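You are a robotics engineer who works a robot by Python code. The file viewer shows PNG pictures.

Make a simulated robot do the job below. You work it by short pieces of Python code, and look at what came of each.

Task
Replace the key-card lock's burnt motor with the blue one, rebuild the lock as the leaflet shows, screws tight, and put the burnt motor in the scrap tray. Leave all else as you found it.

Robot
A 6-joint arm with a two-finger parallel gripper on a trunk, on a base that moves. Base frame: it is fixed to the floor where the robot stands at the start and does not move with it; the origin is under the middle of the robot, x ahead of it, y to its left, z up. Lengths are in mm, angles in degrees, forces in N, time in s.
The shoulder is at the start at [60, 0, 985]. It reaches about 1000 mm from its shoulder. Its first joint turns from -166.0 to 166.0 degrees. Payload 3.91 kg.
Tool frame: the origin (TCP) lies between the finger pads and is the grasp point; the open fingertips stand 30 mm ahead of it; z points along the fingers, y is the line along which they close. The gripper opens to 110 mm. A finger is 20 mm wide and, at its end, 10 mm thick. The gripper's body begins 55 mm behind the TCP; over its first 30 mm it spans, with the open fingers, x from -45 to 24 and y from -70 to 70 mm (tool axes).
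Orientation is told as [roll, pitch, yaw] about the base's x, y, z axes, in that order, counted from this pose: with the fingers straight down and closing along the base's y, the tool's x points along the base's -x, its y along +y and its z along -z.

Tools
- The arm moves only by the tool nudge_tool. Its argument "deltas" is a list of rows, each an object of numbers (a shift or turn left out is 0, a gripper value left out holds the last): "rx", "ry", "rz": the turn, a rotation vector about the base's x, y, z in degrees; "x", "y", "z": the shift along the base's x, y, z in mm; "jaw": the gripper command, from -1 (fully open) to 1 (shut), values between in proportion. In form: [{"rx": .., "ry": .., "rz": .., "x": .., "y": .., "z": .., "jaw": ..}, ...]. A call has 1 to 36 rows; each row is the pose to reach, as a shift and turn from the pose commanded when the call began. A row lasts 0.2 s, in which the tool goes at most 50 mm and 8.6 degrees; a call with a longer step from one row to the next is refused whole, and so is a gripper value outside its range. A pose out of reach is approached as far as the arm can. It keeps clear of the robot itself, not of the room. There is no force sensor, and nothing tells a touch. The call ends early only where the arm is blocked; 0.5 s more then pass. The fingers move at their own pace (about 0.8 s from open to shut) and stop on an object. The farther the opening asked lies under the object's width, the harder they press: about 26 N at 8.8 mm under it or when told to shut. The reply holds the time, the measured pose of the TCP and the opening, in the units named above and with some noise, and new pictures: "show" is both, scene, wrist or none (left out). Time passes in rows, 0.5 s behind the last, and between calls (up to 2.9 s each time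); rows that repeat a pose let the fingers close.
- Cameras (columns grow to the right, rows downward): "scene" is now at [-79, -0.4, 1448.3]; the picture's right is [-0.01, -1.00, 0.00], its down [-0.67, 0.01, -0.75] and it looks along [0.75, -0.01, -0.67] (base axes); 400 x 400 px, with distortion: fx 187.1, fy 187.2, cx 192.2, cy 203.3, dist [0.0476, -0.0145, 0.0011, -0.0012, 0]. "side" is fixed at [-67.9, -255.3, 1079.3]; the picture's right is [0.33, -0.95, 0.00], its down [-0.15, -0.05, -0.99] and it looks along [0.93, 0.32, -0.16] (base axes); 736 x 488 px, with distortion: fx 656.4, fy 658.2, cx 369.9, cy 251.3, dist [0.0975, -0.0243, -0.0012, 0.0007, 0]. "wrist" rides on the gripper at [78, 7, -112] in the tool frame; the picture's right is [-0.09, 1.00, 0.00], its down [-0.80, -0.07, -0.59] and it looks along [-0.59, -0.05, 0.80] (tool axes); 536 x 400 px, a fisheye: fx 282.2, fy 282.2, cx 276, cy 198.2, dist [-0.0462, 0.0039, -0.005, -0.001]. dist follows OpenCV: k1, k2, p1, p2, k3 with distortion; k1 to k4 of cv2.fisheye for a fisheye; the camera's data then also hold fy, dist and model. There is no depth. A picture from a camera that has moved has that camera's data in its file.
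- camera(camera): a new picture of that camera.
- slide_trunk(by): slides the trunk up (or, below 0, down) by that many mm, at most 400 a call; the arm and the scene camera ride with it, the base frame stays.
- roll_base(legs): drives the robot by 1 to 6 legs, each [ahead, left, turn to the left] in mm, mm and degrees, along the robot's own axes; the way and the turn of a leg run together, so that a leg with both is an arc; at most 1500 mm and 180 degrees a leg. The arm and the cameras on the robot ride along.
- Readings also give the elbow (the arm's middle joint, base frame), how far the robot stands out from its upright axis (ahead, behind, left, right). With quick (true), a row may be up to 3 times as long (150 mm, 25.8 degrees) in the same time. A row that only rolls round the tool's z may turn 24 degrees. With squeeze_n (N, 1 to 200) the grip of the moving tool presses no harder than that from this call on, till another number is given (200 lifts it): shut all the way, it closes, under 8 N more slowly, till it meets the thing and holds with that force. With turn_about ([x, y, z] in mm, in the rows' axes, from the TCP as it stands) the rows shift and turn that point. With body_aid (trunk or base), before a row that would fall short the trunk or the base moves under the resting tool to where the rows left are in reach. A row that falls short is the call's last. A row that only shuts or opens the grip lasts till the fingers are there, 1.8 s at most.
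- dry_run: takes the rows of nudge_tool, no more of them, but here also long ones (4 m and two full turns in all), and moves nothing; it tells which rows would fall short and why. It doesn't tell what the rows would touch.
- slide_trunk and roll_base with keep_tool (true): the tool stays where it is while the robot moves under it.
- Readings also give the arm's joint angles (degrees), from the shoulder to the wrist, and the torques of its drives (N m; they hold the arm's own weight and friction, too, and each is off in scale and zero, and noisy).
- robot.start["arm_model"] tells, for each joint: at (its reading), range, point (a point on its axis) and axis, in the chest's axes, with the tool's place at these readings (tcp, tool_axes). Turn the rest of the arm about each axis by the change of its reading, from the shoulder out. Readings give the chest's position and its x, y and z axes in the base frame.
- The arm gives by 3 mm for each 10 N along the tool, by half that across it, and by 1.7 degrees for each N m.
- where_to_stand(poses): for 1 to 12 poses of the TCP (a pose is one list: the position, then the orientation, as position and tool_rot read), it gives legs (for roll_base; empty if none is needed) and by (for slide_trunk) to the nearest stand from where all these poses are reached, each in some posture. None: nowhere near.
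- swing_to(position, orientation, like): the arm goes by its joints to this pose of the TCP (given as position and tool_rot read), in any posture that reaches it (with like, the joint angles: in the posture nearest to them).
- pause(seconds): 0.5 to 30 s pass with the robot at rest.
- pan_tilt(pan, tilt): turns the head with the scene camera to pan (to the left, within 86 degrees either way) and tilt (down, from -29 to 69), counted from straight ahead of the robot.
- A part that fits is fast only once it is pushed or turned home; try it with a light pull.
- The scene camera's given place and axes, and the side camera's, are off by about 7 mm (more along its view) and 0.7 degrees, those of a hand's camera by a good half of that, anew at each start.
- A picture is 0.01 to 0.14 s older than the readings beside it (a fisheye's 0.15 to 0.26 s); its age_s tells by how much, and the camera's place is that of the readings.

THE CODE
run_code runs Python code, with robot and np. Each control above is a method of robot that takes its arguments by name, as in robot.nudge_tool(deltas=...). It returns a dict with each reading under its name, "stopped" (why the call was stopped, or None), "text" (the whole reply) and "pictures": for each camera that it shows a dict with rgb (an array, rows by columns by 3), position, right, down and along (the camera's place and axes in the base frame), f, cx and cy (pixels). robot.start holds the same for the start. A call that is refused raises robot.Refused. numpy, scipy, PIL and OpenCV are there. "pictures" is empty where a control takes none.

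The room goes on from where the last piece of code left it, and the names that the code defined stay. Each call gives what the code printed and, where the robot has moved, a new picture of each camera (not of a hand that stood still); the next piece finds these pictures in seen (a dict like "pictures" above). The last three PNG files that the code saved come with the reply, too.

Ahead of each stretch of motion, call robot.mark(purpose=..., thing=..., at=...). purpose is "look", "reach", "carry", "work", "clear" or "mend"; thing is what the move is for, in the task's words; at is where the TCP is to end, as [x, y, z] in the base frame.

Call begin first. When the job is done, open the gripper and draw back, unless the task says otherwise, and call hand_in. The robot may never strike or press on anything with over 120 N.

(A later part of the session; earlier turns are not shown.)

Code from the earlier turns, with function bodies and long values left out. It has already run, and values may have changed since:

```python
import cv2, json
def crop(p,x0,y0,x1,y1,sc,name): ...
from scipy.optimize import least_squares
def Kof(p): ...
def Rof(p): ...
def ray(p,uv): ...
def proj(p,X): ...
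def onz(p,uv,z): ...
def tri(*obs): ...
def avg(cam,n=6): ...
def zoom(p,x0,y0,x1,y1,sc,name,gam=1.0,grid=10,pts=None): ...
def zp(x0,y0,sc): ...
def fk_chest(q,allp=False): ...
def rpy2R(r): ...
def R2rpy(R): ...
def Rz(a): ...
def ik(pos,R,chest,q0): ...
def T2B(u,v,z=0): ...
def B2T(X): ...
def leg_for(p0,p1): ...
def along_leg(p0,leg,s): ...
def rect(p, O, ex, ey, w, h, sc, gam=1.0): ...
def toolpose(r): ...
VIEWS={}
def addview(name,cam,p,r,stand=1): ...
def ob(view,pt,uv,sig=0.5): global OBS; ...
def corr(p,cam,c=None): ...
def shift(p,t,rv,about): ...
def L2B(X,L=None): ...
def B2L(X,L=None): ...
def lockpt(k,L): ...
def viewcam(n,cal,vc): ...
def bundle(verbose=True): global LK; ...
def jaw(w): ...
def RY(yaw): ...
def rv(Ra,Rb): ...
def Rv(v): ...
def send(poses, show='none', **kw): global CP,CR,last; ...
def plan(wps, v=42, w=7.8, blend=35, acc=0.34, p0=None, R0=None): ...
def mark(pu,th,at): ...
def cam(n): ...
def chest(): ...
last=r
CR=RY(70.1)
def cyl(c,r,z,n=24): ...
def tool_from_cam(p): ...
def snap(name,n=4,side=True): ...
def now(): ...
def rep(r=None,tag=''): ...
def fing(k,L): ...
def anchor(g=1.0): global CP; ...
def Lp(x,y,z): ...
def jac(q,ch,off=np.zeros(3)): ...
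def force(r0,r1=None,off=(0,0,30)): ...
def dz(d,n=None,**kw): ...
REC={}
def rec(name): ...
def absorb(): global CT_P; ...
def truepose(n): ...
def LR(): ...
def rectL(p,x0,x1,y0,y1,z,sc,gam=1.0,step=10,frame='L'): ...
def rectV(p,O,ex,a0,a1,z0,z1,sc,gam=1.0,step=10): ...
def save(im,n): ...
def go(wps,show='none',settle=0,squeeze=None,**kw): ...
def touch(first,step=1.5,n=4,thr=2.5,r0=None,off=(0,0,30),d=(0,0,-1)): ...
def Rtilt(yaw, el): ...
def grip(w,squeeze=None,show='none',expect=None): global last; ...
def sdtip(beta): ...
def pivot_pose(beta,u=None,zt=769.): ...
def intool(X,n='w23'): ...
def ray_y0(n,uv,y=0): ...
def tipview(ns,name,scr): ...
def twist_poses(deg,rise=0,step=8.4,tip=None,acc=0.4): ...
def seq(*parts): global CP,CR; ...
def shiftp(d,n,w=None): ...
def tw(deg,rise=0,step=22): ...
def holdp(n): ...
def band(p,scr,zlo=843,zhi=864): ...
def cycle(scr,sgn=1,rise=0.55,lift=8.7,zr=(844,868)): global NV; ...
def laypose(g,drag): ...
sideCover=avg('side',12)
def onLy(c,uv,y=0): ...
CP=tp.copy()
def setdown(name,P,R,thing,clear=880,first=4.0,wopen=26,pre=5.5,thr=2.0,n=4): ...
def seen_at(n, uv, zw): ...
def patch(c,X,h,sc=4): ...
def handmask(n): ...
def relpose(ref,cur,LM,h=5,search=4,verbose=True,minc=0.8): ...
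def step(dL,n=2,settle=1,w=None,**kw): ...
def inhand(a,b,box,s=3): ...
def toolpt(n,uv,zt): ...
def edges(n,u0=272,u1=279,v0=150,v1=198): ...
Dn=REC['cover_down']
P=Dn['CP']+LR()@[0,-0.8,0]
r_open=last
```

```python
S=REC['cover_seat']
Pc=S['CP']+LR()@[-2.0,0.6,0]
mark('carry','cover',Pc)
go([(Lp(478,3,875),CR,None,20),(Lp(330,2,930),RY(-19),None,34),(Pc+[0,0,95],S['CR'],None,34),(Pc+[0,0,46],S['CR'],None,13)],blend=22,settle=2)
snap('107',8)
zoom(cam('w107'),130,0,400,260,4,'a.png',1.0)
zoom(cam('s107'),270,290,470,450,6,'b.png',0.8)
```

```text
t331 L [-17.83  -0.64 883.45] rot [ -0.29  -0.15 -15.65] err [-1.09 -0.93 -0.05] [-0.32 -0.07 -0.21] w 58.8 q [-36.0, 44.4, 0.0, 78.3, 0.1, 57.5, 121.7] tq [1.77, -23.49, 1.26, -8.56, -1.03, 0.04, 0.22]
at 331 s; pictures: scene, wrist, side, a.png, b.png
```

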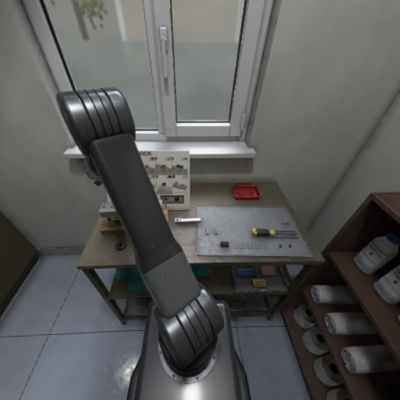

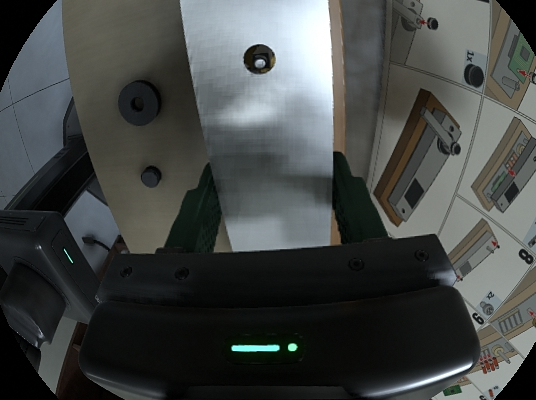

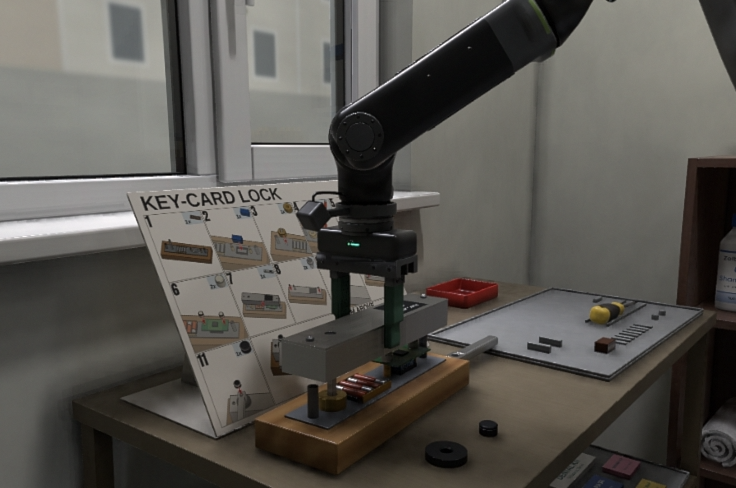

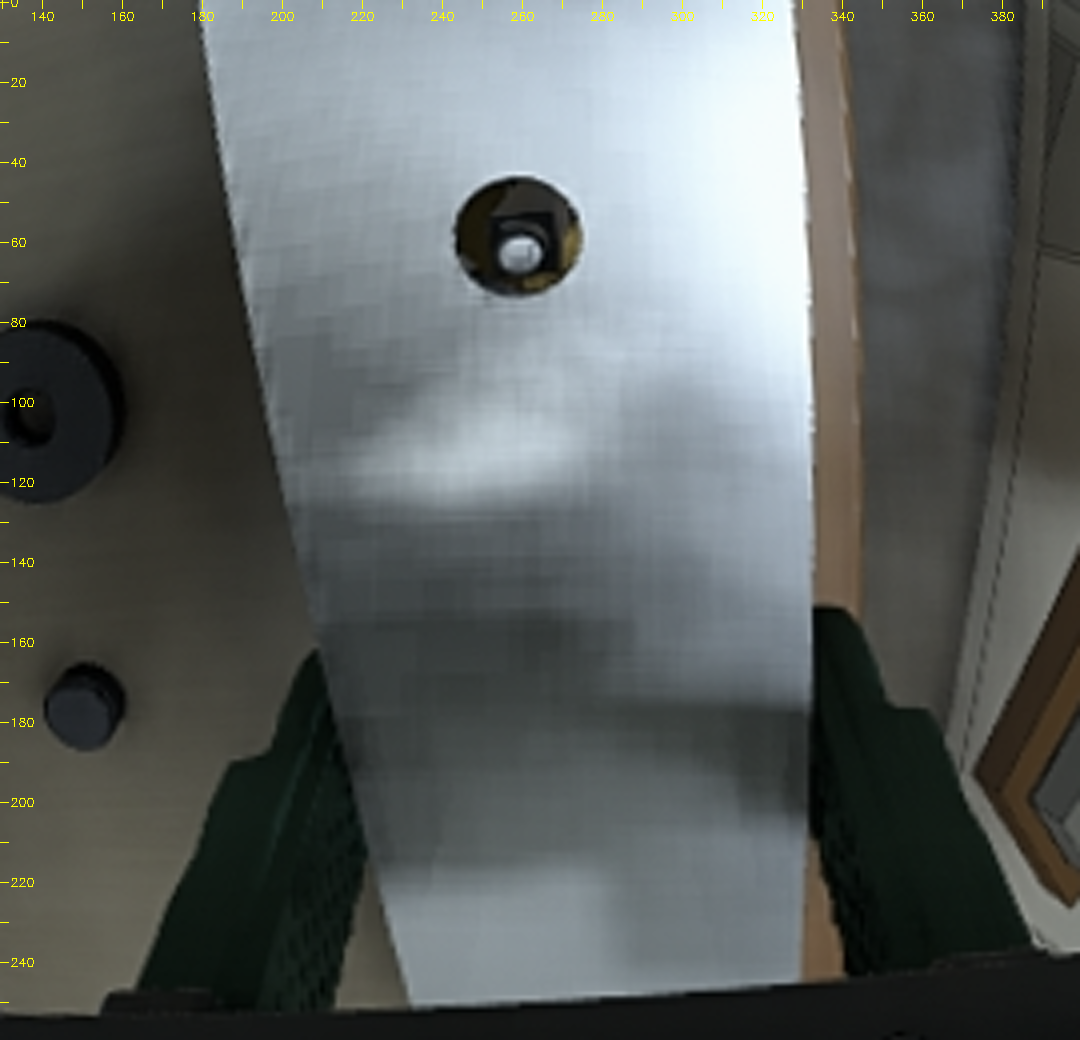

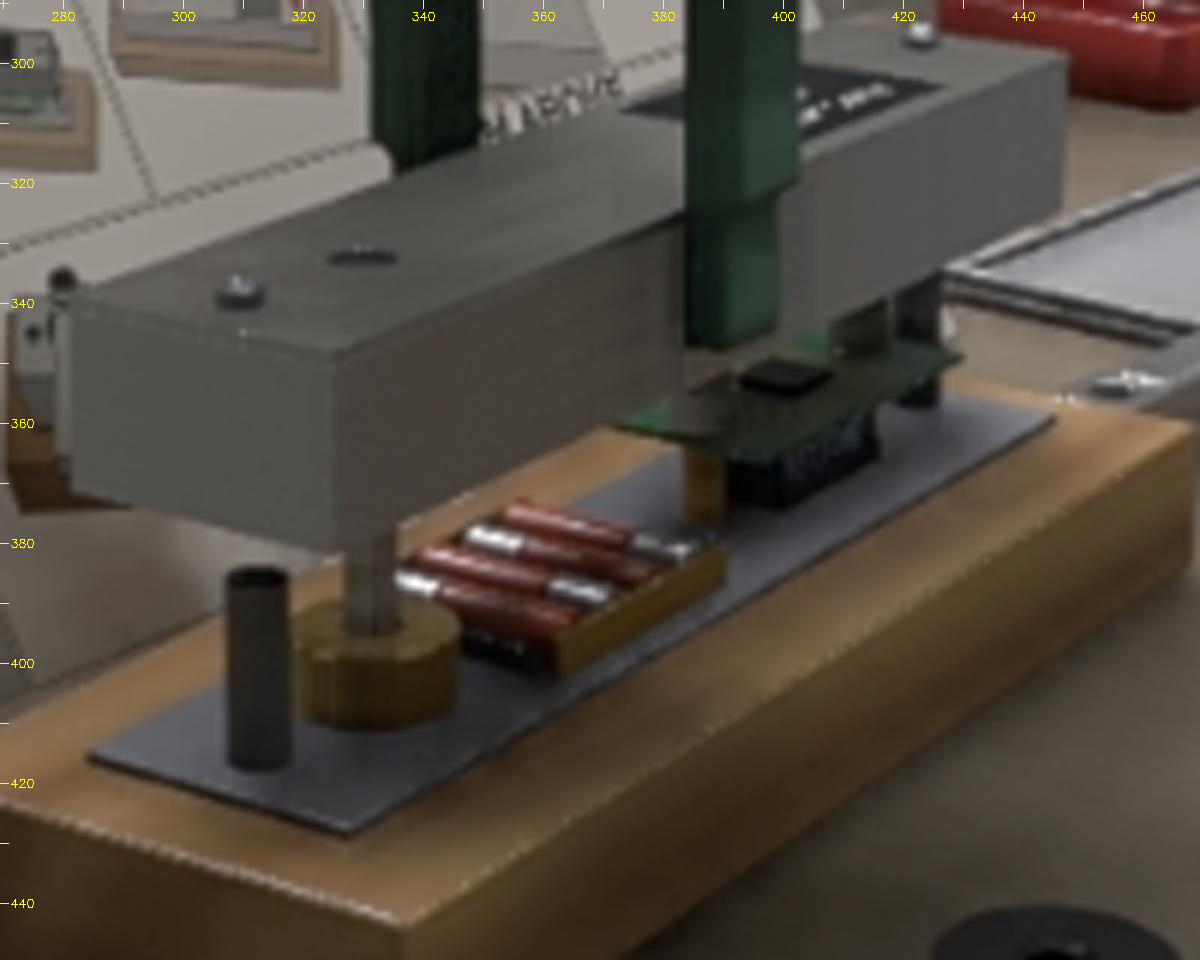

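```python
from scipy.ndimage import map_coordinates
def lin(n): return (cam(n)['rgb'].astype(float)/255)**1.0
def edge_rows(n,rows,ufun,hw=4,sign=None,chan=None):
    im=lin(n); g=im.mean(2) if chan is None else chan(im); out=[]
    for v in rows:
        u0=int(round(ufun(v))); pr=g[v,u0-hw:u0+hw+1]; d=np.diff(pr)
        if sign: d=d*sign
        else: d=abs(d)
        k=np.argmax(d)
        if k<1 or k>len(d)-2: continue
        w=np.clip(d[k-1:k+2],0,None); out.append((u0-hw+0.5+k+(w[2]-w[0])/w.sum(),v,d[k]))
    return np.array(out)
def circle_pts(n,c0,r0,sign,nang=48,hw=3.0,ry=None):
    g=lin(n).mean(2); out=[]; ry=ry or r0
    for a in np.arange(nang)*2*np.pi/nang:
        t=np.arange(-hw,hw+.01,0.25); e=np.array([np.cos(a),np.sin(a)]); b=np.array(c0)+e*[r0,ry]
        P=b+t[:,None]*e; pr=map_coordinates(g,[P[:,1],P[:,0]],order=1); d=sign*(pr[4:]-pr[:-4]); k=np.argmax(d)
        lo,hi=max(0,k-3),min(len(d),k+4); w=np.clip(d[lo:hi],0,None)**2; tt=(t[2:-2][lo:hi]*w).sum()/(w.sum()+1e-12)
        out.append((*(b+tt*e),d[k]))
    return np.array(out)
def fitcirc(P):
    f=lambda x:np.hypot(P[:,0]-x[0],P[:,1]-x[1])-x[2]
    s=least_squares(f,[*P[:,:2].mean(0),5],loss='soft_l1',f_scale=0.08); return s.x,np.abs(f(s.x)).mean()
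def onzs(c,UV,z): return np.array([B2L(onz(c,uv[:2],z)) for uv in UV])
def coverfit(n,hole=(258.9,58.5),hr=(15.7,14.7),c=None,verbose=True):
    c=c or cam(n)
    Lf=edge_rows(n,range(3,150,2),lambda v:np.interp(v,[0,60,120,160],[179.5,188.5,200,209]),4,1)
    Rt=edge_rows(n,range(3,148,2),lambda v:np.interp(v,[0,60,120,160],[327.5,331,332.5,332.5]),4,-1)
    Lf=Lf[Lf[:,2]>0.03]; Rt=Rt[Rt[:,2]>0.03]
    z=truepose(n)[0][2]-4
    for i in range(4):
        A=onzs(c,Lf,z); B=onzs(c,Rt,z); pa=np.polyfit(A[:,0],A[:,1],1); pb=np.polyfit(B[:,0],B[:,1],1); wd=np.polyval(pb,-70)-np.polyval(pa,-70)
        h=c['position'][2]-z; z=c['position'][2]-h*59.2/wd
    H=circle_pts(n,hole,hr[0],1,ry=hr[1]); H=H[H[:,2]>0.08]; hc,e=fitcirc(onzs(c,H,z))
    mid=(pa+pb)/2
    if verbose: print(n,'top z %.2f'%z,'(tcp-%.2f)'%(truepose(n)[0][2]-z),'yaw L %.2f R %.2f'%(np.degrees(pa[0]),np.degrees(pb[0])),'mid y@-85 %.2f'%np.polyval(mid,-85),'hole',hc,'%.2f'%e)
    return dict(z=z,yaw=np.degrees(mid[0]),hole=hc,mid=mid)
cf=coverfit('w107'); coverfit('w106') if False else None
coverfit('w56',(257.8,54)); coverfit('w57',(257.8,54))
Hp=circle_pts('w107',(259.3,62.5),5.3,-1,hw=2); print('pin',fitcirc(onzs(cam('w107'),Hp,872)))
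def blockedge(n,pts,rows,z=792.3,sign=None):
    E=edge_rows(n,rows,lambda v:np.interp(v,*pts),4,sign,chan=lambda im:im[...,0]-im[...,2]); A=onzs(cam(n),E,z); p=np.polyfit(A[:,0],A[:,1],1)
    print(n,'block edge yaw %.2f'%np.degrees(p[0]),'y@-85 %.2f'%np.polyval(p,-85),'x range',A[:,0].min().round(),A[:,0].max().round(),'rms %.2f'%(A[:,1]-np.polyval(p,A[:,0])).std()); return p
blockedge('w107',([0,60,110,150],[339.5,343.5,345,344.5]),range(3,148,2),sign=-1)
zoom(cam('w107'),235,35,285,85,14,'a.png',0.7,grid=5,pts=Hp[:,:2])
```

```text
w107 top z 879.65 (tcp-3.80) yaw L -0.40 R -0.45 mid y@-85 -0.12 hole [-86.79  -0.08   6.55] 0.06
w56 top z 833.06 (tcp-5.68) yaw L -0.07 R -0.08 mid y@-85 -1.13 hole [-84.88  -1.18   6.58] 0.17
w57 top z 841.02 (tcp-5.75) yaw L 0.12 R 0.02 mid y@-85 -1.84 hole [-84.71  -1.84   6.58] 0.21
pin (array([-83.8 ,  -0.6 ,   2.18]), np.float64(0.05925584468039563))
w107 block edge yaw 0.11 y@-85 54.47 x range -115.0 1.0 rms 0.12
at 331 s; pictures: a.png
```

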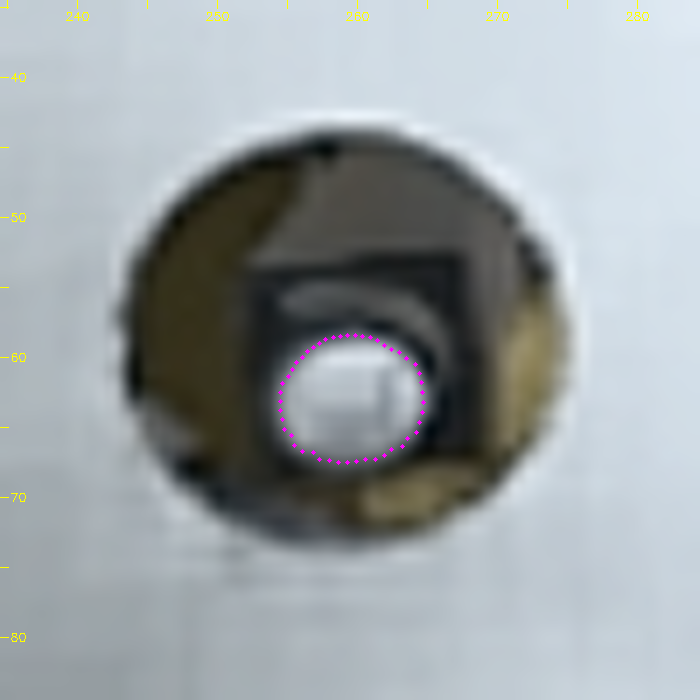

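```python
sq=[(252.3,53.6),(267.3,52.4),(268.7,66.6),(253.3,68)]
for z in (860,864,868):
    Q=onzs(cam('w107'),sq,z); print(z,Q.mean(0),np.linalg.norm(Q-np.roll(Q,1,0),axis=1))
A=zoom(cam('w56'),150,0,380,170,4,'a.png',1.0); B=zoom(cam('w57'),150,0,380,170,4,'a.png',1.0); save(np.hstack([A,B]),'a.png')
A=zoom(cam('w56'),235,30,285,85,14,'b.png',1.0,grid=5); B=zoom(cam('w57'),235,30,285,85,14,'b.png',1.0,grid=5); save(np.hstack([A,B]),'b.png')
def blockauto(n,side=1,x0=-115,x1=0,c=None):
    c=c or cam(n); uv=proj(c,[Lp(x,54.3*side,792.3) for x in np.linspace(x0,x1,12)])
    E=edge_rows(n,range(max(3,int(uv[0,1])),int(uv[-1,1]),2),lambda v:np.interp(v,uv[:,1],uv[:,0]),4,-side,chan=lambda im:im[...,0]-im[...,2]); A=onzs(c,E,792.3); p=np.polyfit(A[:,0],A[:,1],1)
    print(n,side,'block edge yaw %.2f'%np.degrees(p[0]),'y@-85 %.2f'%np.polyval(p,-85),'x range',A[:,0].min().round(),A[:,0].max().round(),'rms %.2f'%(A[:,1]-np.polyval(p,A[:,0])).std()); return p
for n in('w56','w57','w107'): blockauto(n,1,-115,-15)
for n in('w56','w57'): blockauto(n,-1,-115,-15)
```

```text
860 [-83.52  -1.   860.  ] [7.4  7.12 7.28 7.42]
864 [-84.05  -0.71 864.  ] [7.18 6.91 7.07 7.2 ]
868 [-84.59  -0.41 868.  ] [6.96 6.7  6.86 6.98]
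w56 1 block edge yaw -0.00 y@-85 54.86 x range -110.0 -16.0 rms 0.09
w57 1 block edge yaw 0.06 y@-85 54.55 x range -110.0 -16.0 rms 0.09
w107 1 block edge yaw 0.14 y@-85 54.46 x range -115.0 -17.0 rms 0.12
w56 -1 block edge yaw -0.13 y@-85 -55.24 x range -116.0 -17.0 rms 0.15
w57 -1 block edge yaw 0.05 y@-85 -55.76 x range -116.0 -16.0 rms 0.17
at 331 s; pictures: a.png, b.png
```

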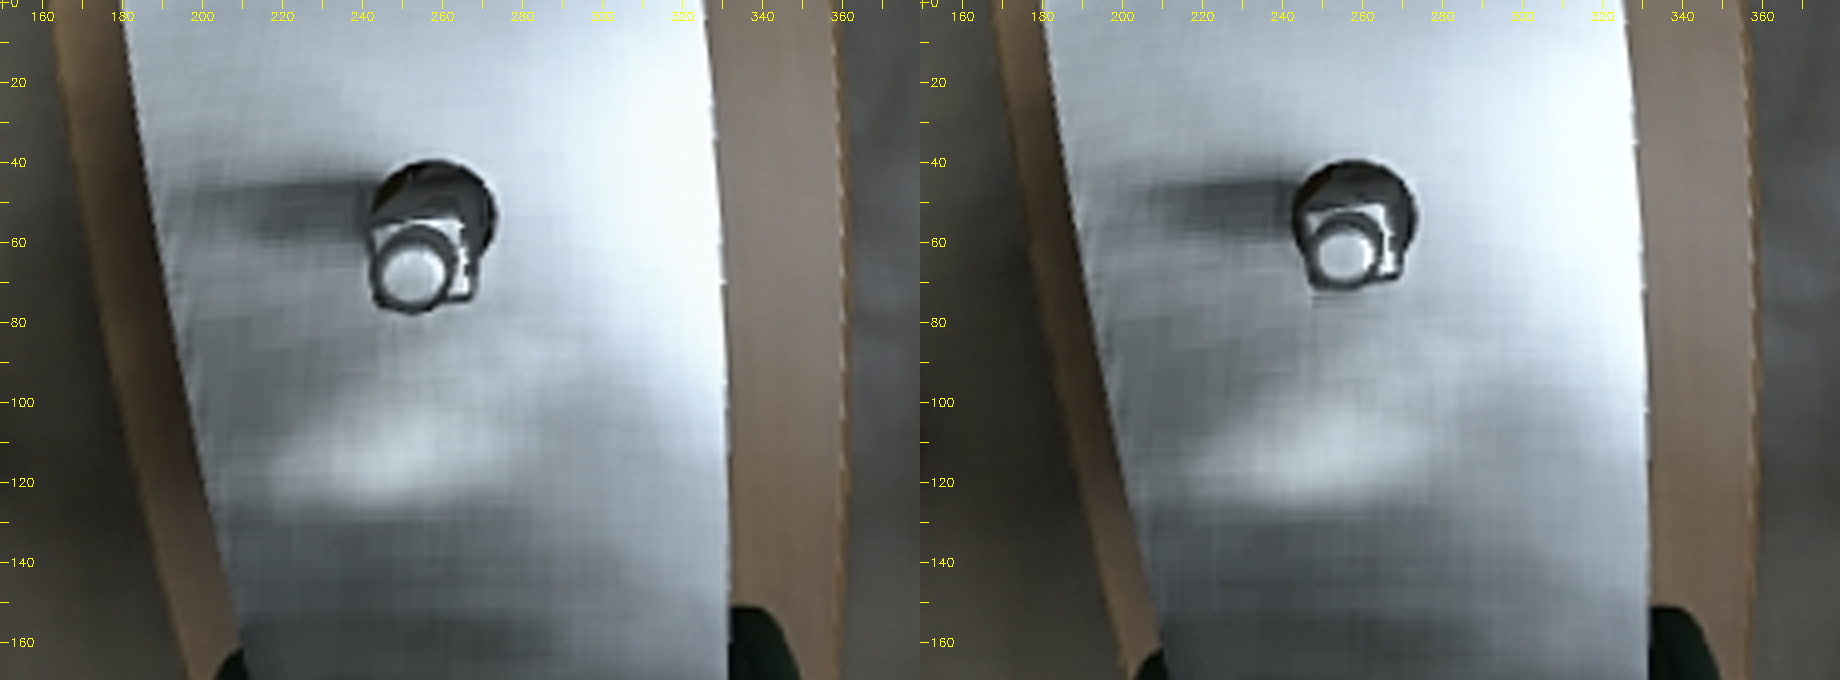

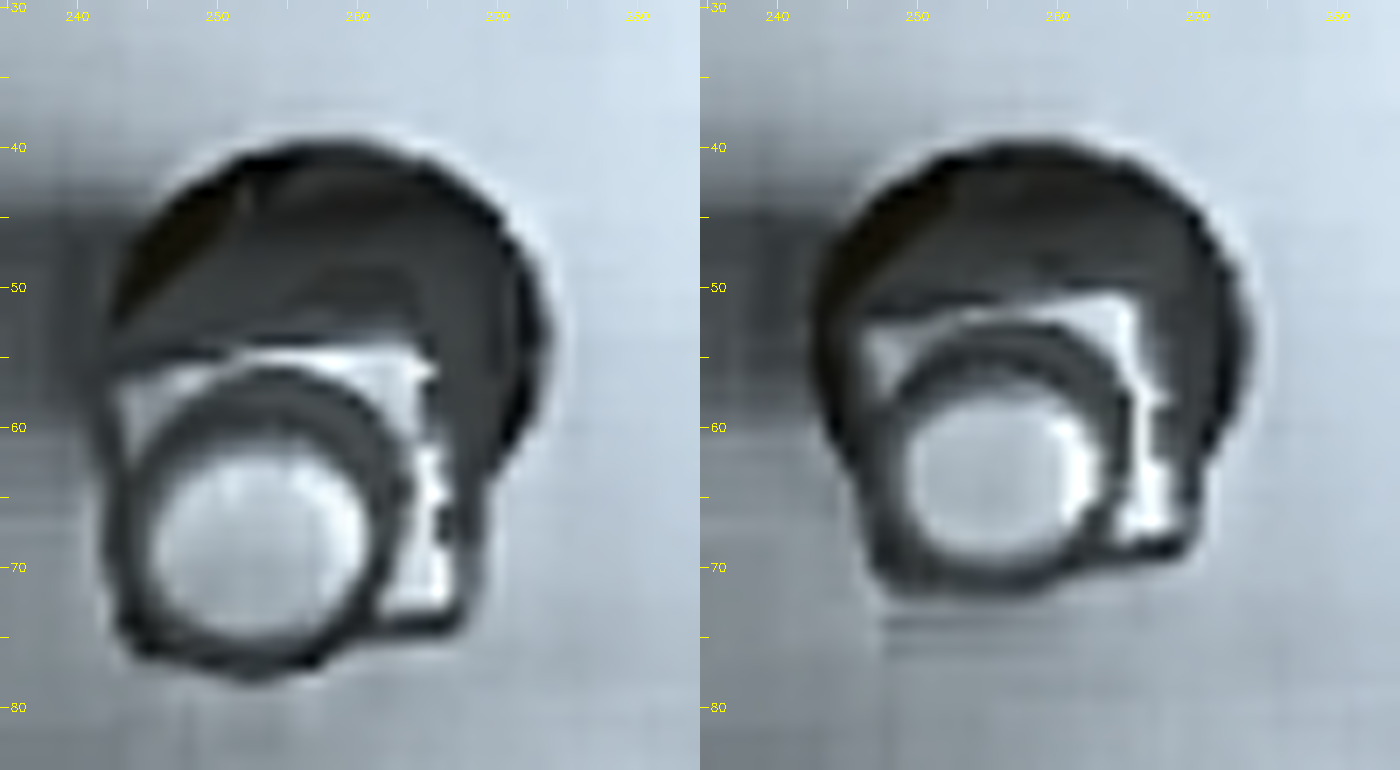

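```python
r0=last
mark('carry','cover',np.r_[(CP+LR()@[2.85,0.05,0])[:2],836])
P1=CP+LR()@[2.85,0.05,0]; R1=Rz(0.45)@CR
send([(P1+[0,0,-2],R1,None),(P1+[0,0,-6],R1,None),(P1+[0,0,-12],R1,None),(P1+[0,0,-19],R1,None),(P1+[0,0,-26],R1,None),(P1+[0,0,-31],R1,None),(P1+[0,0,-32],R1,None),(P1+[0,0,-32],R1,None)]); rep(); print('F',force(r0))
snap('108',8)
cf=coverfit('w108'); pb=blockauto('w108',1,-115,-15); pa=blockauto('w108',-1,-115,-15)
zoom(cam('w108'),235,35,285,85,14,'a.png',0.8,grid=5)
zoom(cam('s108'),270,290,470,450,6,'b.png',0.8)
```

```text
t333 L [-15.62   0.32 851.14] rot [  0.05  -0.11 -15.27] err [-1.47  0.12 -0.36] [ 0.02 -0.12 -0.29] w 58.8 q [-35.8, 47.1, 0.0, 79.8, -0.2, 53.0, 121.2] tq [1.49, -23.89, 1.34, -7.63, -1.01, -0.01, 0.22]
F [ 0.19  0.69 -0.35]
w108 top z 847.32 (tcp-3.82) yaw L -0.01 R -0.10 mid y@-85 0.48 hole [-84.59   0.39   6.57] 0.09
w108 1 block edge yaw 0.02 y@-85 55.38 x range -112.0 -16.0 rms 0.09
w108 -1 block edge yaw 0.07 y@-85 -53.97 x range -115.0 -16.0 rms 0.18
at 333 s; pictures: scene, wrist, side, a.png, b.png
```

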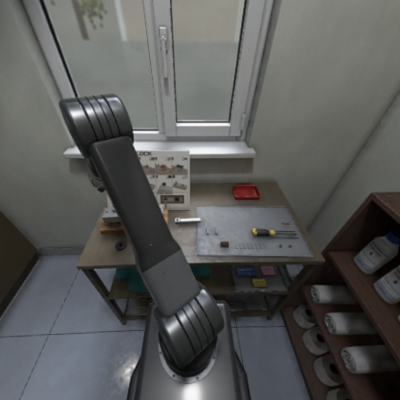

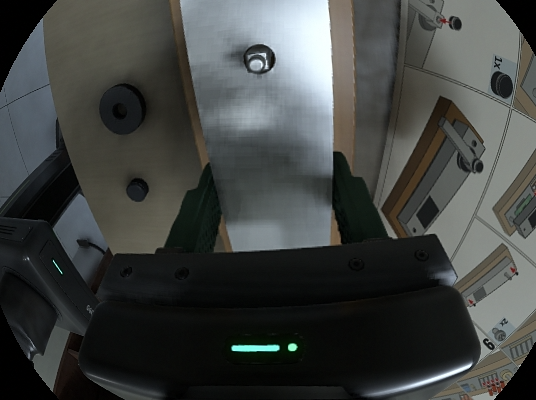

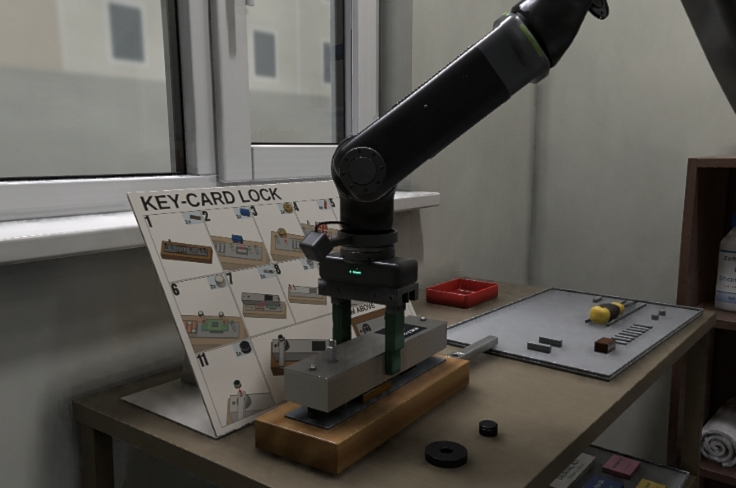

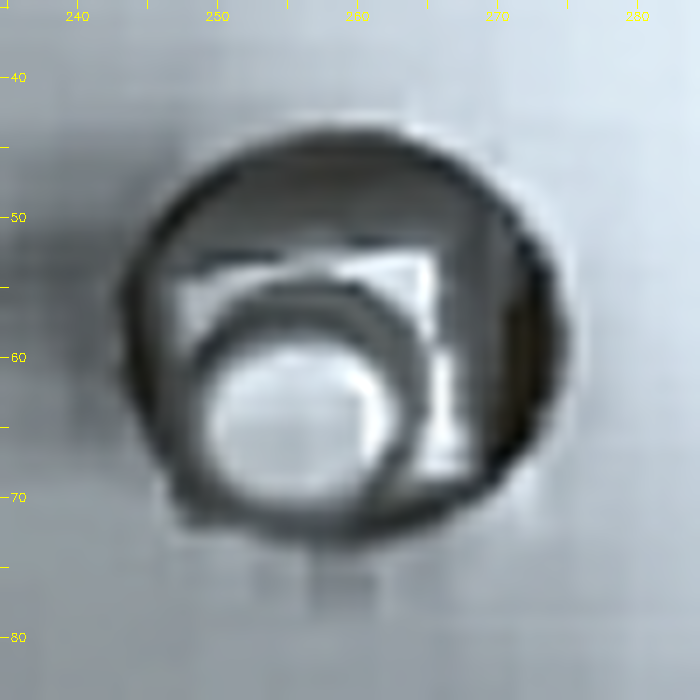

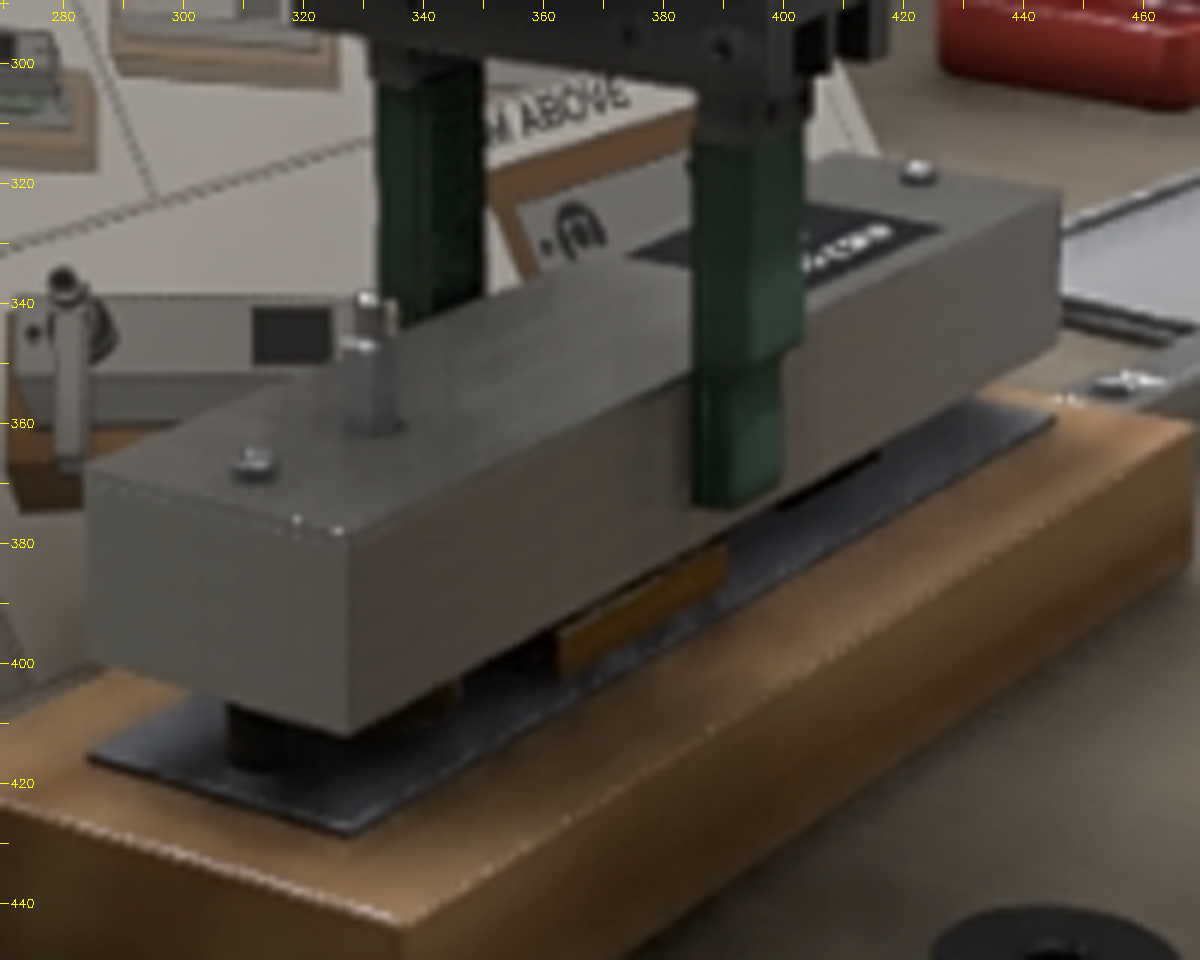

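```python
def pinfit(n,c0,r):
    Hp=circle_pts(n,c0,r,-1,hw=2); return fitcirc(onzs(cam(n),Hp,872))[0]
def coverstate(n,pin0,pr,hole=(258.9,58.5)):
    cf=coverfit(n,hole); pb=blockauto(n,1,-115,-15); pa=blockauto(n,-1,-115,-15); pm=(pa+pb)/2; pin=pinfit(n,pin0,pr)
    dy=lambda x:np.polyval(cf['mid']-pm,x)
    print('  pin',pin,'hole-pin',cf['hole'][:2]-pin[:2],'dy s1 %.2f spindle %.2f s2 %.2f'%(dy(-118),dy(-85),dy(118)),'dyaw %.2f'%np.degrees(cf['mid'][0]-pm[0]),'blockw %.2f'%np.polyval(pb-pa,-65))
    return cf,pin,dy
coverstate('w108',(255.7,64.8),6.3); coverstate('w57',(256,63.4),6.5,(257.8,54)); coverstate('w56',(253,68.4),7.2,(257.8,54))
for n in ('s108','s107','s56','s55'): print(n, n in VIEWS)
A=zoom(cam('s108'),300,355,324,379,20,'a.png',0.8,grid=5); B=zoom(cam('s108'),410,306,434,330,20,'a.png',0.8,grid=5)
C=zoom(cam('s55'),300,367,324,391,20,'a.png',0.8,grid=5); D=zoom(cam('s55'),410,316,434,340,20,'a.png',0.8,grid=5)
save(np.vstack([np.hstack([A,B]),np.hstack([C,D])]),'a.png')
```

```text
w108 top z 847.32 (tcp-3.82) yaw L -0.01 R -0.10 mid y@-85 0.48 hole [-84.59   0.39   6.57] 0.09
w108 1 block edge yaw 0.02 y@-85 55.38 x range -112.0 -16.0 rms 0.09
w108 -1 block edge yaw 0.07 y@-85 -53.97 x range -115.0 -16.0 rms 0.18
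  pin [-85.78   1.02   2.07] hole-pin [ 1.2  -0.64] dy s1 -0.16 spindle -0.22 s2 -0.57 dyaw -0.10 blockw 109.33
w57 top z 841.02 (tcp-5.75) yaw L 0.12 R 0.02 mid y@-85 -1.84 hole [-84.71  -1.84   6.58] 0.21
w57 1 block edge yaw 0.06 y@-85 54.55 x range -110.0 -16.0 rms 0.09
w57 -1 block edge yaw 0.05 y@-85 -55.76 x range -116.0 -16.0 rms 0.17
  pin [-85.13  -0.23   2.08] hole-pin [ 0.41 -1.61] dy s1 -1.24 spindle -1.23 s2 -1.19 dyaw 0.01 blockw 110.31
w56 top z 833.06 (tcp-5.68) yaw L -0.07 R -0.08 mid y@-85 -1.13 hole [-84.88  -1.18   6.58] 0.17
w56 1 block edge yaw -0.00 y@-85 54.86 x range -110.0 -16.0 rms 0.09
w56 -1 block edge yaw -0.13 y@-85 -55.24 x range -116.0 -17.0 rms 0.15
  pin [-84.93   0.08   2.09] hole-pin [ 0.05 -1.26] dy s1 -0.93 spindle -0.94 s2 -0.97 dyaw -0.01 blockw 110.14
s108 True
s107 True
s56 True
s55 True
at 333 s; pictures: a.png
```

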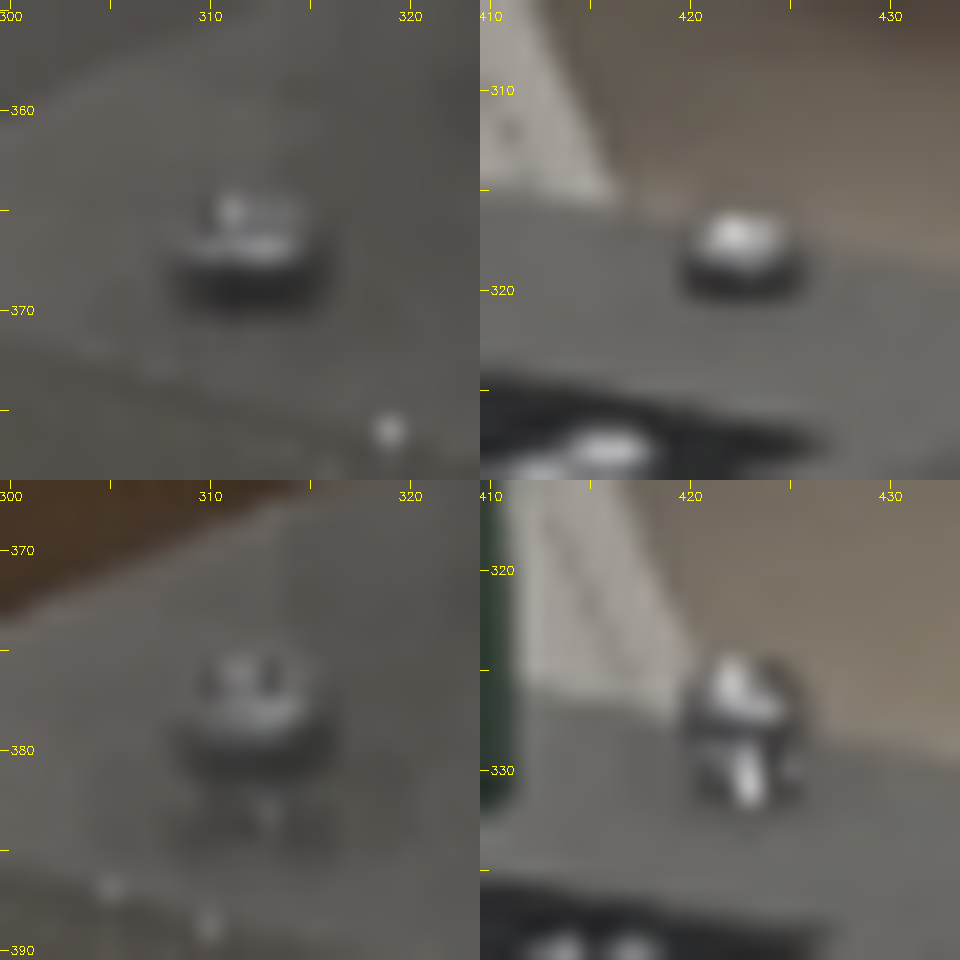

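```python
sc=cam('s108')
def corner_res(img,xy,z0,z1,hw=3):
    g=img.astype(float).mean(2); uv=proj(sc,[Lp(*xy,z) for z in (z1,z0)]); out=[]
    for v in range(int(uv[0,1])+1,int(uv[1,1])):
        up=np.interp(v,uv[:,1],uv[:,0]); t=np.arange(-hw,hw+1); out.append(map_coordinates(g,[np.full(len(t),v),up+t],order=1))
    pr=np.mean(out,0); d=np.diff(pr); k=np.argmax(abs(d)); s=np.sign(d[k]); w=np.clip(d*s,0,None)**2; return ((np.arange(len(d))-hw+.5)*w).sum()/w.sum(), d[k]
def sidecorners(img,ztop):
    return [np.round(corner_res(img,xy,ztop-za,ztop-zb),2) for xy,za,zb in (((-131,-29.6),33,5),((-131,29.6),24,4),((131,-29.6),16,3))]
imgC=sideCover['rgb'] if isinstance(sideCover,dict) else sideCover
for nm,im,zt in (('cover',imgC,832.3),('s55',cam('s55')['rgb'],832.3),('s56',cam('s56')['rgb'],832.3),('s108',cam('s108')['rgb'],847.3),('s107',cam('s107')['rgb'],879.6)): print(nm,sidecorners(im,zt))
for xy in ((-131,-29.6),(-131,29.6),(131,-29.6)):
    b=proj(sc,Lp(*xy,820)); print(xy,'du/dx',(proj(sc,Lp(xy[0]+1,xy[1],820))-b)[0].round(2),'du/dy',(proj(sc,Lp(xy[0],xy[1]+1,820))-b)[0].round(2))
sq=[(247,54.3),(265.3,52.3),(267.3,68.3),(248.3,70.5)]
print(onzs(cam('w108'),sq,864).mean(0))
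```

```text
cover [array([ 0.17, -4.38]), array([ 0.39, -1.77]), array([-0.31, 24.07])]
s55 [array([ 0.15, -4.45]), array([ 0.26, -1.66]), array([-0.31, 24.13])]
s56 [array([ 0.61, -4.92]), array([ 0.81, -2.35]), array([ 0.45, 21.39])]
s108 [array([ 0.12, -7.35]), array([ 1.63, -1.25]), array([-0.46, 43.94])]
s107 [array([-2.03, -5.08]), array([-0.96, -9.18]), array([  0.06, -15.28])]
(-131, -29.6) du/dx 0.6 du/dy -0.79
(-131, 29.6) du/dx 0.63 du/dy -0.72
(131, -29.6) du/dx 0.34 du/dy -0.67
[-85.84   0.87 864.  ]
at 333 s; pictures: none, as the robot has not moved
```

```python
def tabfit(n):
    c=cam(n); out=[]
    for xy,z,r in (((-55,-125),768,21.5),((26,-135),771,10.0)):
        T=patch(cam('w56'),Lp(*xy,z),r+3); Sg=patch(c,Lp(*xy,z),r+3+4); rr=cv2.matchTemplate(Sg,T,cv2.TM_CCOEFF_NORMED); _,mx,_,(j,i)=cv2.minMaxLoc(rr)
        out.append((j/4-4,-(i/4-4),round(mx,2)))
    return out
for n in ('w56','w57','w107','w108'): print(n,tabfit(n))
def tm(a,b,box,s=3):
    x0,y0,x1,y1=box; up=lambda im:cv2.resize(im.astype(np.float32).mean(2),None,fx=8,fy=8,interpolation=cv2.INTER_CUBIC)
    T=up(a[y0:y1,x0:x1]); Sg=up(b[y0-s:y1+s,x0-s:x1+s]); r=cv2.matchTemplate(Sg,T,cv2.TM_CCOEFF_NORMED); _,mx,_,(j,i)=cv2.minMaxLoc(r)
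    return j/8-s,i/8-s,round(mx,3)
for nm in ('s56','s105','s107','s108'):
    im=cam(nm)['rgb']; print(nm,'block corner',tm(imgC,im,(322,435,352,478)),tm(imgC,im,(250,412,275,455)),'far',tm(imgC,im,(455,362,475,390)),'spindle',tm(imgC,im,(325,336,340,352)))
A=zoom(cam('s108'),315,330,350,380,14,'a.png',0.8,grid=5); B=zoom(imgC,315,330,350,380,14,'a.png',0.8,grid=5); C=zoom(cam('s56'),315,330,350,380,14,'a.png',0.8,grid=5); save(np.hstack([A,B,C]),'a.png')
```

```text
w56 [(0.0, -0.0, 1.0), (0.0, -0.0, 1.0)]
w57 [(0.25, -0.75, 0.98), (0.5, -0.5, 0.99)]
w107 [(1.25, -0.75, 0.95), (1.5, -0.75, 0.98)]
w108 [(-1.25, 1.25, 0.98), (-2.0, 1.5, 0.98)]
s56 block corner (0.0, 0.0, 1.0) (0.0, 0.0, 0.988) far (0.0, 0.0, 0.999) spindle (0.125, 0.0, 0.851)
s105 block corner (0.125, -0.25, 0.983) (0.0, -0.25, 0.983) far (-0.125, -0.25, 0.974) spindle (-0.125, -0.125, 0.302)
s107 block corner (0.5, 0.0, 0.992) (0.125, 0.0, 0.991) far (-0.25, -0.25, 0.99) spindle (-3.0, 3.0, 0.367)
s108 block corner (0.375, -0.125, 0.994) (0.125, 0.0, 0.997) far (-0.375, -0.125, 0.995) spindle (0.25, -0.125, 0.894)
at 333 s; pictures: a.png
```

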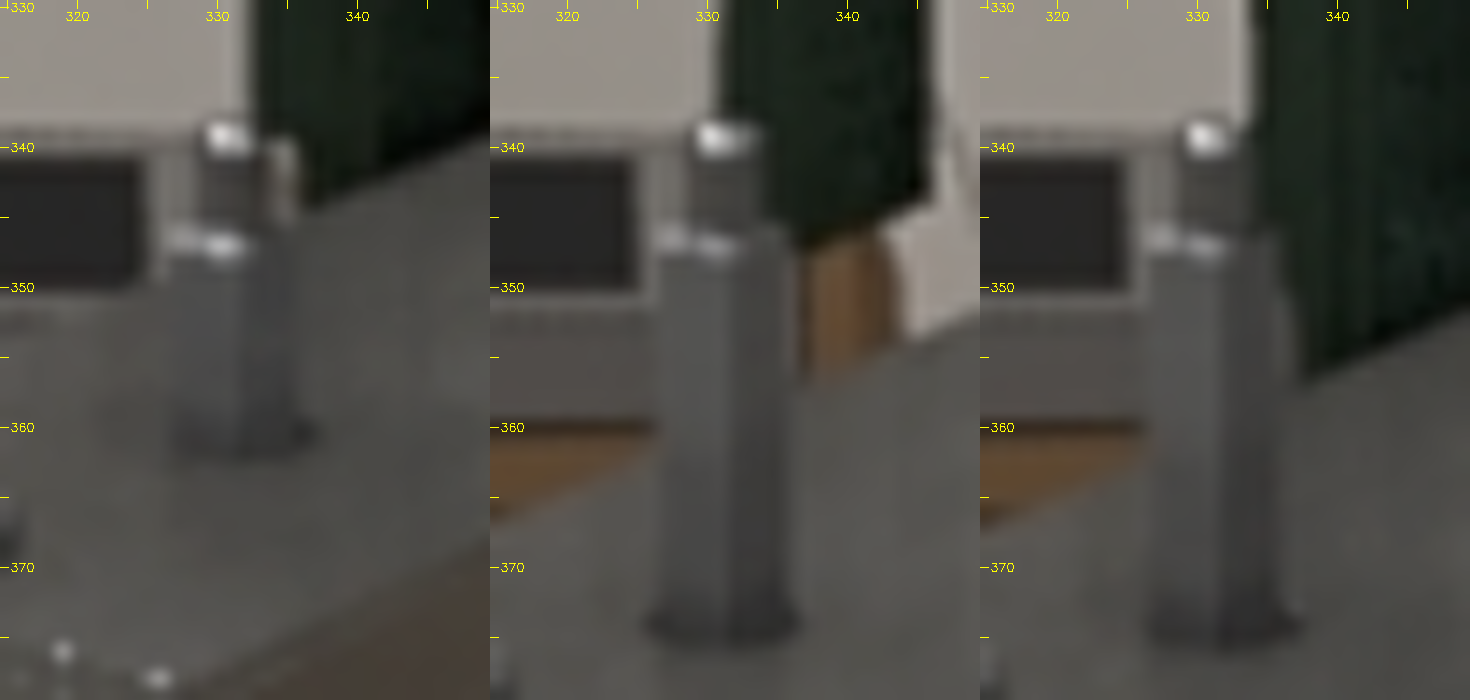

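```python
def screwview(ns,name='a.png'):
    rows=[]
    for n,zt in ns:
        r=[]
        for x in (-118,118):
            u,v=proj(cam('s'+n),Lp(x,0,zt+2)).round().astype(int); r.append(zoom(cam('s'+n),u-11,v-11,u+11,v+11,18,name,0.8,grid=5))
        u,v=proj(cam('s'+n),Lp(-85,0,zt+2)).round().astype(int); r.append(zoom(cam('s'+n),u-11,v-11,u+11,v+11,18,name,0.8,grid=5))
        rows.append(np.hstack(r))
    save(np.vstack(rows),name)
P1=CP+LR()@[-0.9,0.35,0]; R1=Rz(0.08)@CR
send([(P1+[0,0,-1.5],R1,None),(P1+[0,0,-4.5],R1,None),(P1+[0,0,-4.5],R1,None)]); rep(); print('F',force(r0))
snap('109',8)
cf,pin,dy=coverstate('w109',(255.2,67.3),6.5)
screwview([('108',847.3),('109',cf['z']),('55',832.3)])
zoom(cam('w109'),235,35,285,85,14,'b.png',0.8,grid=5)
```

```text
t333 L [-15.76  -0.61 847.68] rot [  0.15  -0.15 -15.29] err [-1.08 -1.32  0.68] [ 0.1  -0.18 -0.38] w 58.8 q [-35.9, 47.6, 0.0, 79.9, -0.2, 52.5, 121.3] tq [2.43, -24.44, 1.28, -7.25, -0.81, -0.09, 0.2]
F [-0.37  0.87 -0.84]
w109 top z 843.77 (tcp-3.92) yaw L 0.04 R -0.09 mid y@-85 -0.42 hole [-84.51  -0.7    6.76] 0.15
w109 1 block edge yaw 0.01 y@-85 53.69 x range -112.0 -16.0 rms 0.09
w109 -1 block edge yaw 0.06 y@-85 -55.32 x range -116.0 -17.0 rms 0.20
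  pin [-85.3   -0.28   2.07] hole-pin [ 0.79 -0.42] dy s1 0.43 spindle 0.40 s2 0.18 dyaw -0.06 blockw 108.99
at 333 s; pictures: scene, wrist, side, a.png, b.png
```

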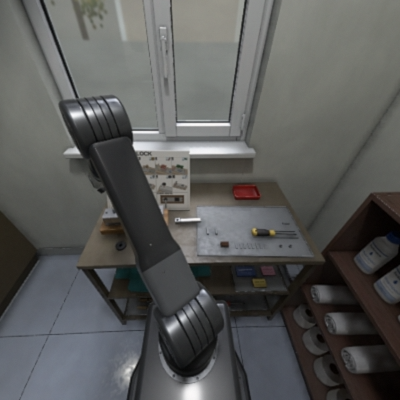

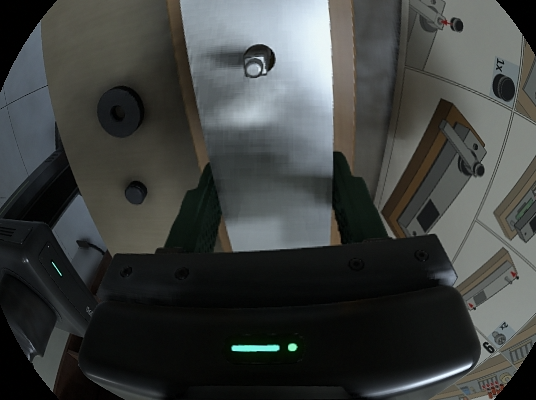

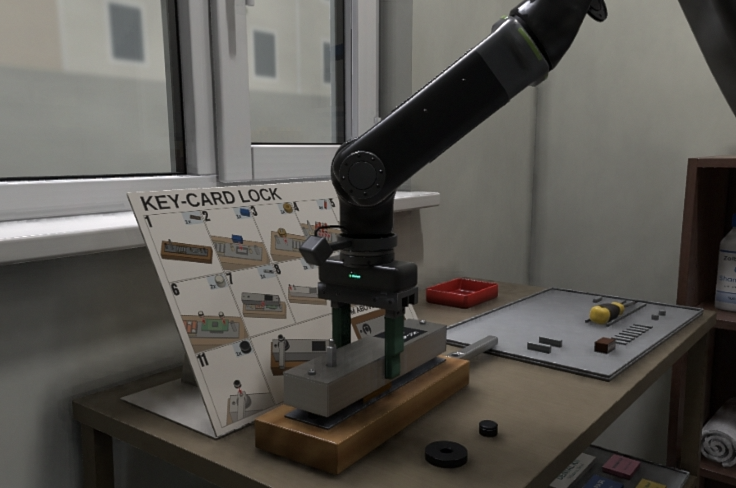

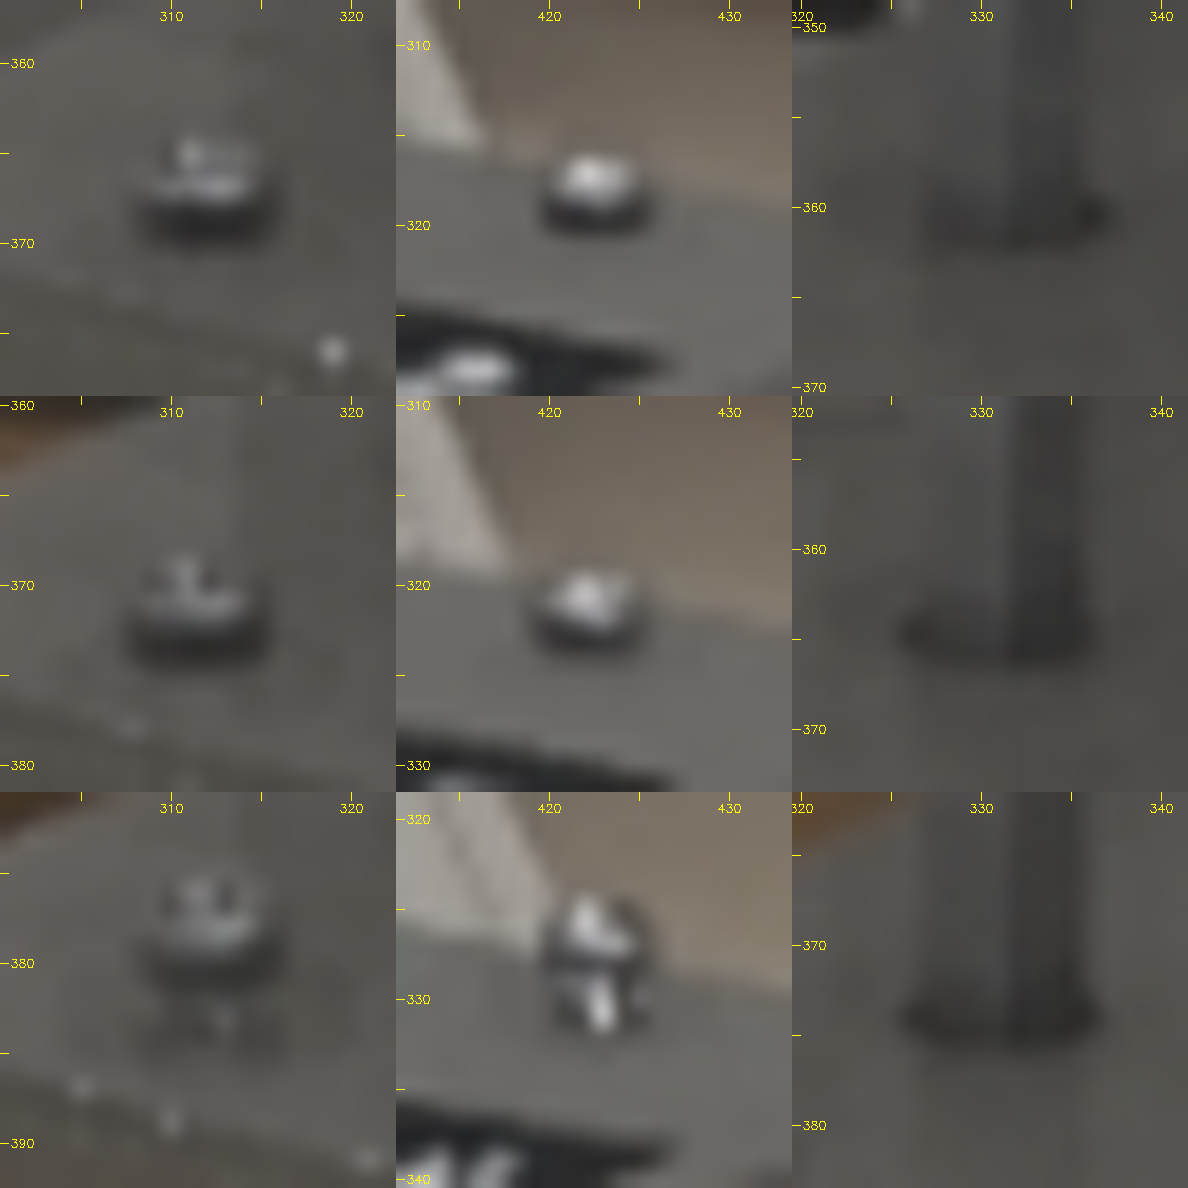

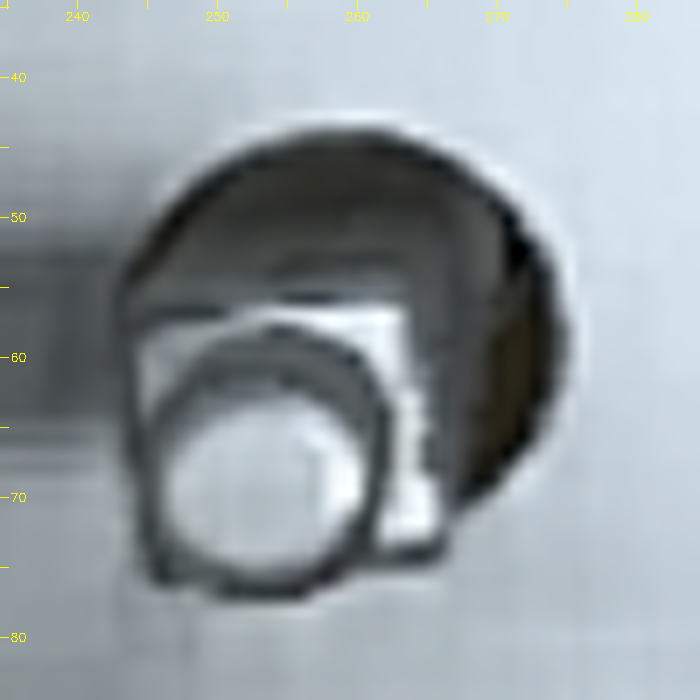

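```python
cf,pin,dy=coverstate('w109',(253.3,68.8),6.8)
print(sidecorners(cam('s109')['rgb'],843))
```

```text
w109 top z 843.77 (tcp-3.92) yaw L 0.04 R -0.09 mid y@-85 -0.42 hole [-84.51  -0.7    6.76] 0.15
w109 1 block edge yaw 0.01 y@-85 53.69 x range -112.0 -16.0 rms 0.09
w109 -1 block edge yaw 0.06 y@-85 -55.32 x range -116.0 -17.0 rms 0.20
  pin [-85.11  -0.52   2.11] hole-pin [ 0.6  -0.18] dy s1 0.43 spindle 0.40 s2 0.18 dyaw -0.06 blockw 108.99
[array([-0.22, -5.2 ]), array([ 0.48, -7.48]), array([-0.64, 36.61])]
at 333 s; pictures: none, as the robot has not moved
```

```python
send(seq(shiftp(LR()@[-0.1,-0.25,-4.5],2),holdp(1))); rep(); print('F',force(r0))
snap('110',8)
cf,pin,dy=coverstate('w110',(252.8,71.5),7.0)
screwview([('109',843.3),('110',cf['z']),('55',832.3)])
zoom(cam('w110'),235,35,285,85,14,'b.png',0.8,grid=5); print(sidecorners(cam('s110')['rgb'],838.5))
```

```text
t334 L [-14.89   0.67 841.48] rot [  0.13  -0.07 -15.21] err [ 0.26 -0.09 -1.02] [ 0.11 -0.1  -0.31] w 58.8 q [-35.8, 48.0, 0.0, 79.9, -0.1, 52.0, 121.1] tq [2.0, -24.43, 1.41, -8.03, -1.06, -0.1, 0.31]
F [-0.25  0.22 -1.17]
w110 top z 837.67 (tcp-3.80) yaw L 0.09 R -0.04 mid y@-85 0.77 hole [-83.89   0.69   6.54] 0.16
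w110 1 block edge yaw 0.13 y@-85 54.73 x range -111.0 -17.0 rms 0.10
w110 -1 block edge yaw 0.09 y@-85 -53.15 x range -115.0 -17.0 rms 0.16
  pin [-84.7    1.17   2.04] hole-pin [ 0.81 -0.48] dy s1 0.03 spindle -0.02 s2 -0.33 dyaw -0.09 blockw 107.89
[array([-0.5 , -6.18]), array([ 0.42, -5.35]), array([-1.08, 46.56])]
at 334 s; pictures: scene, wrist, side, a.png, b.png
```

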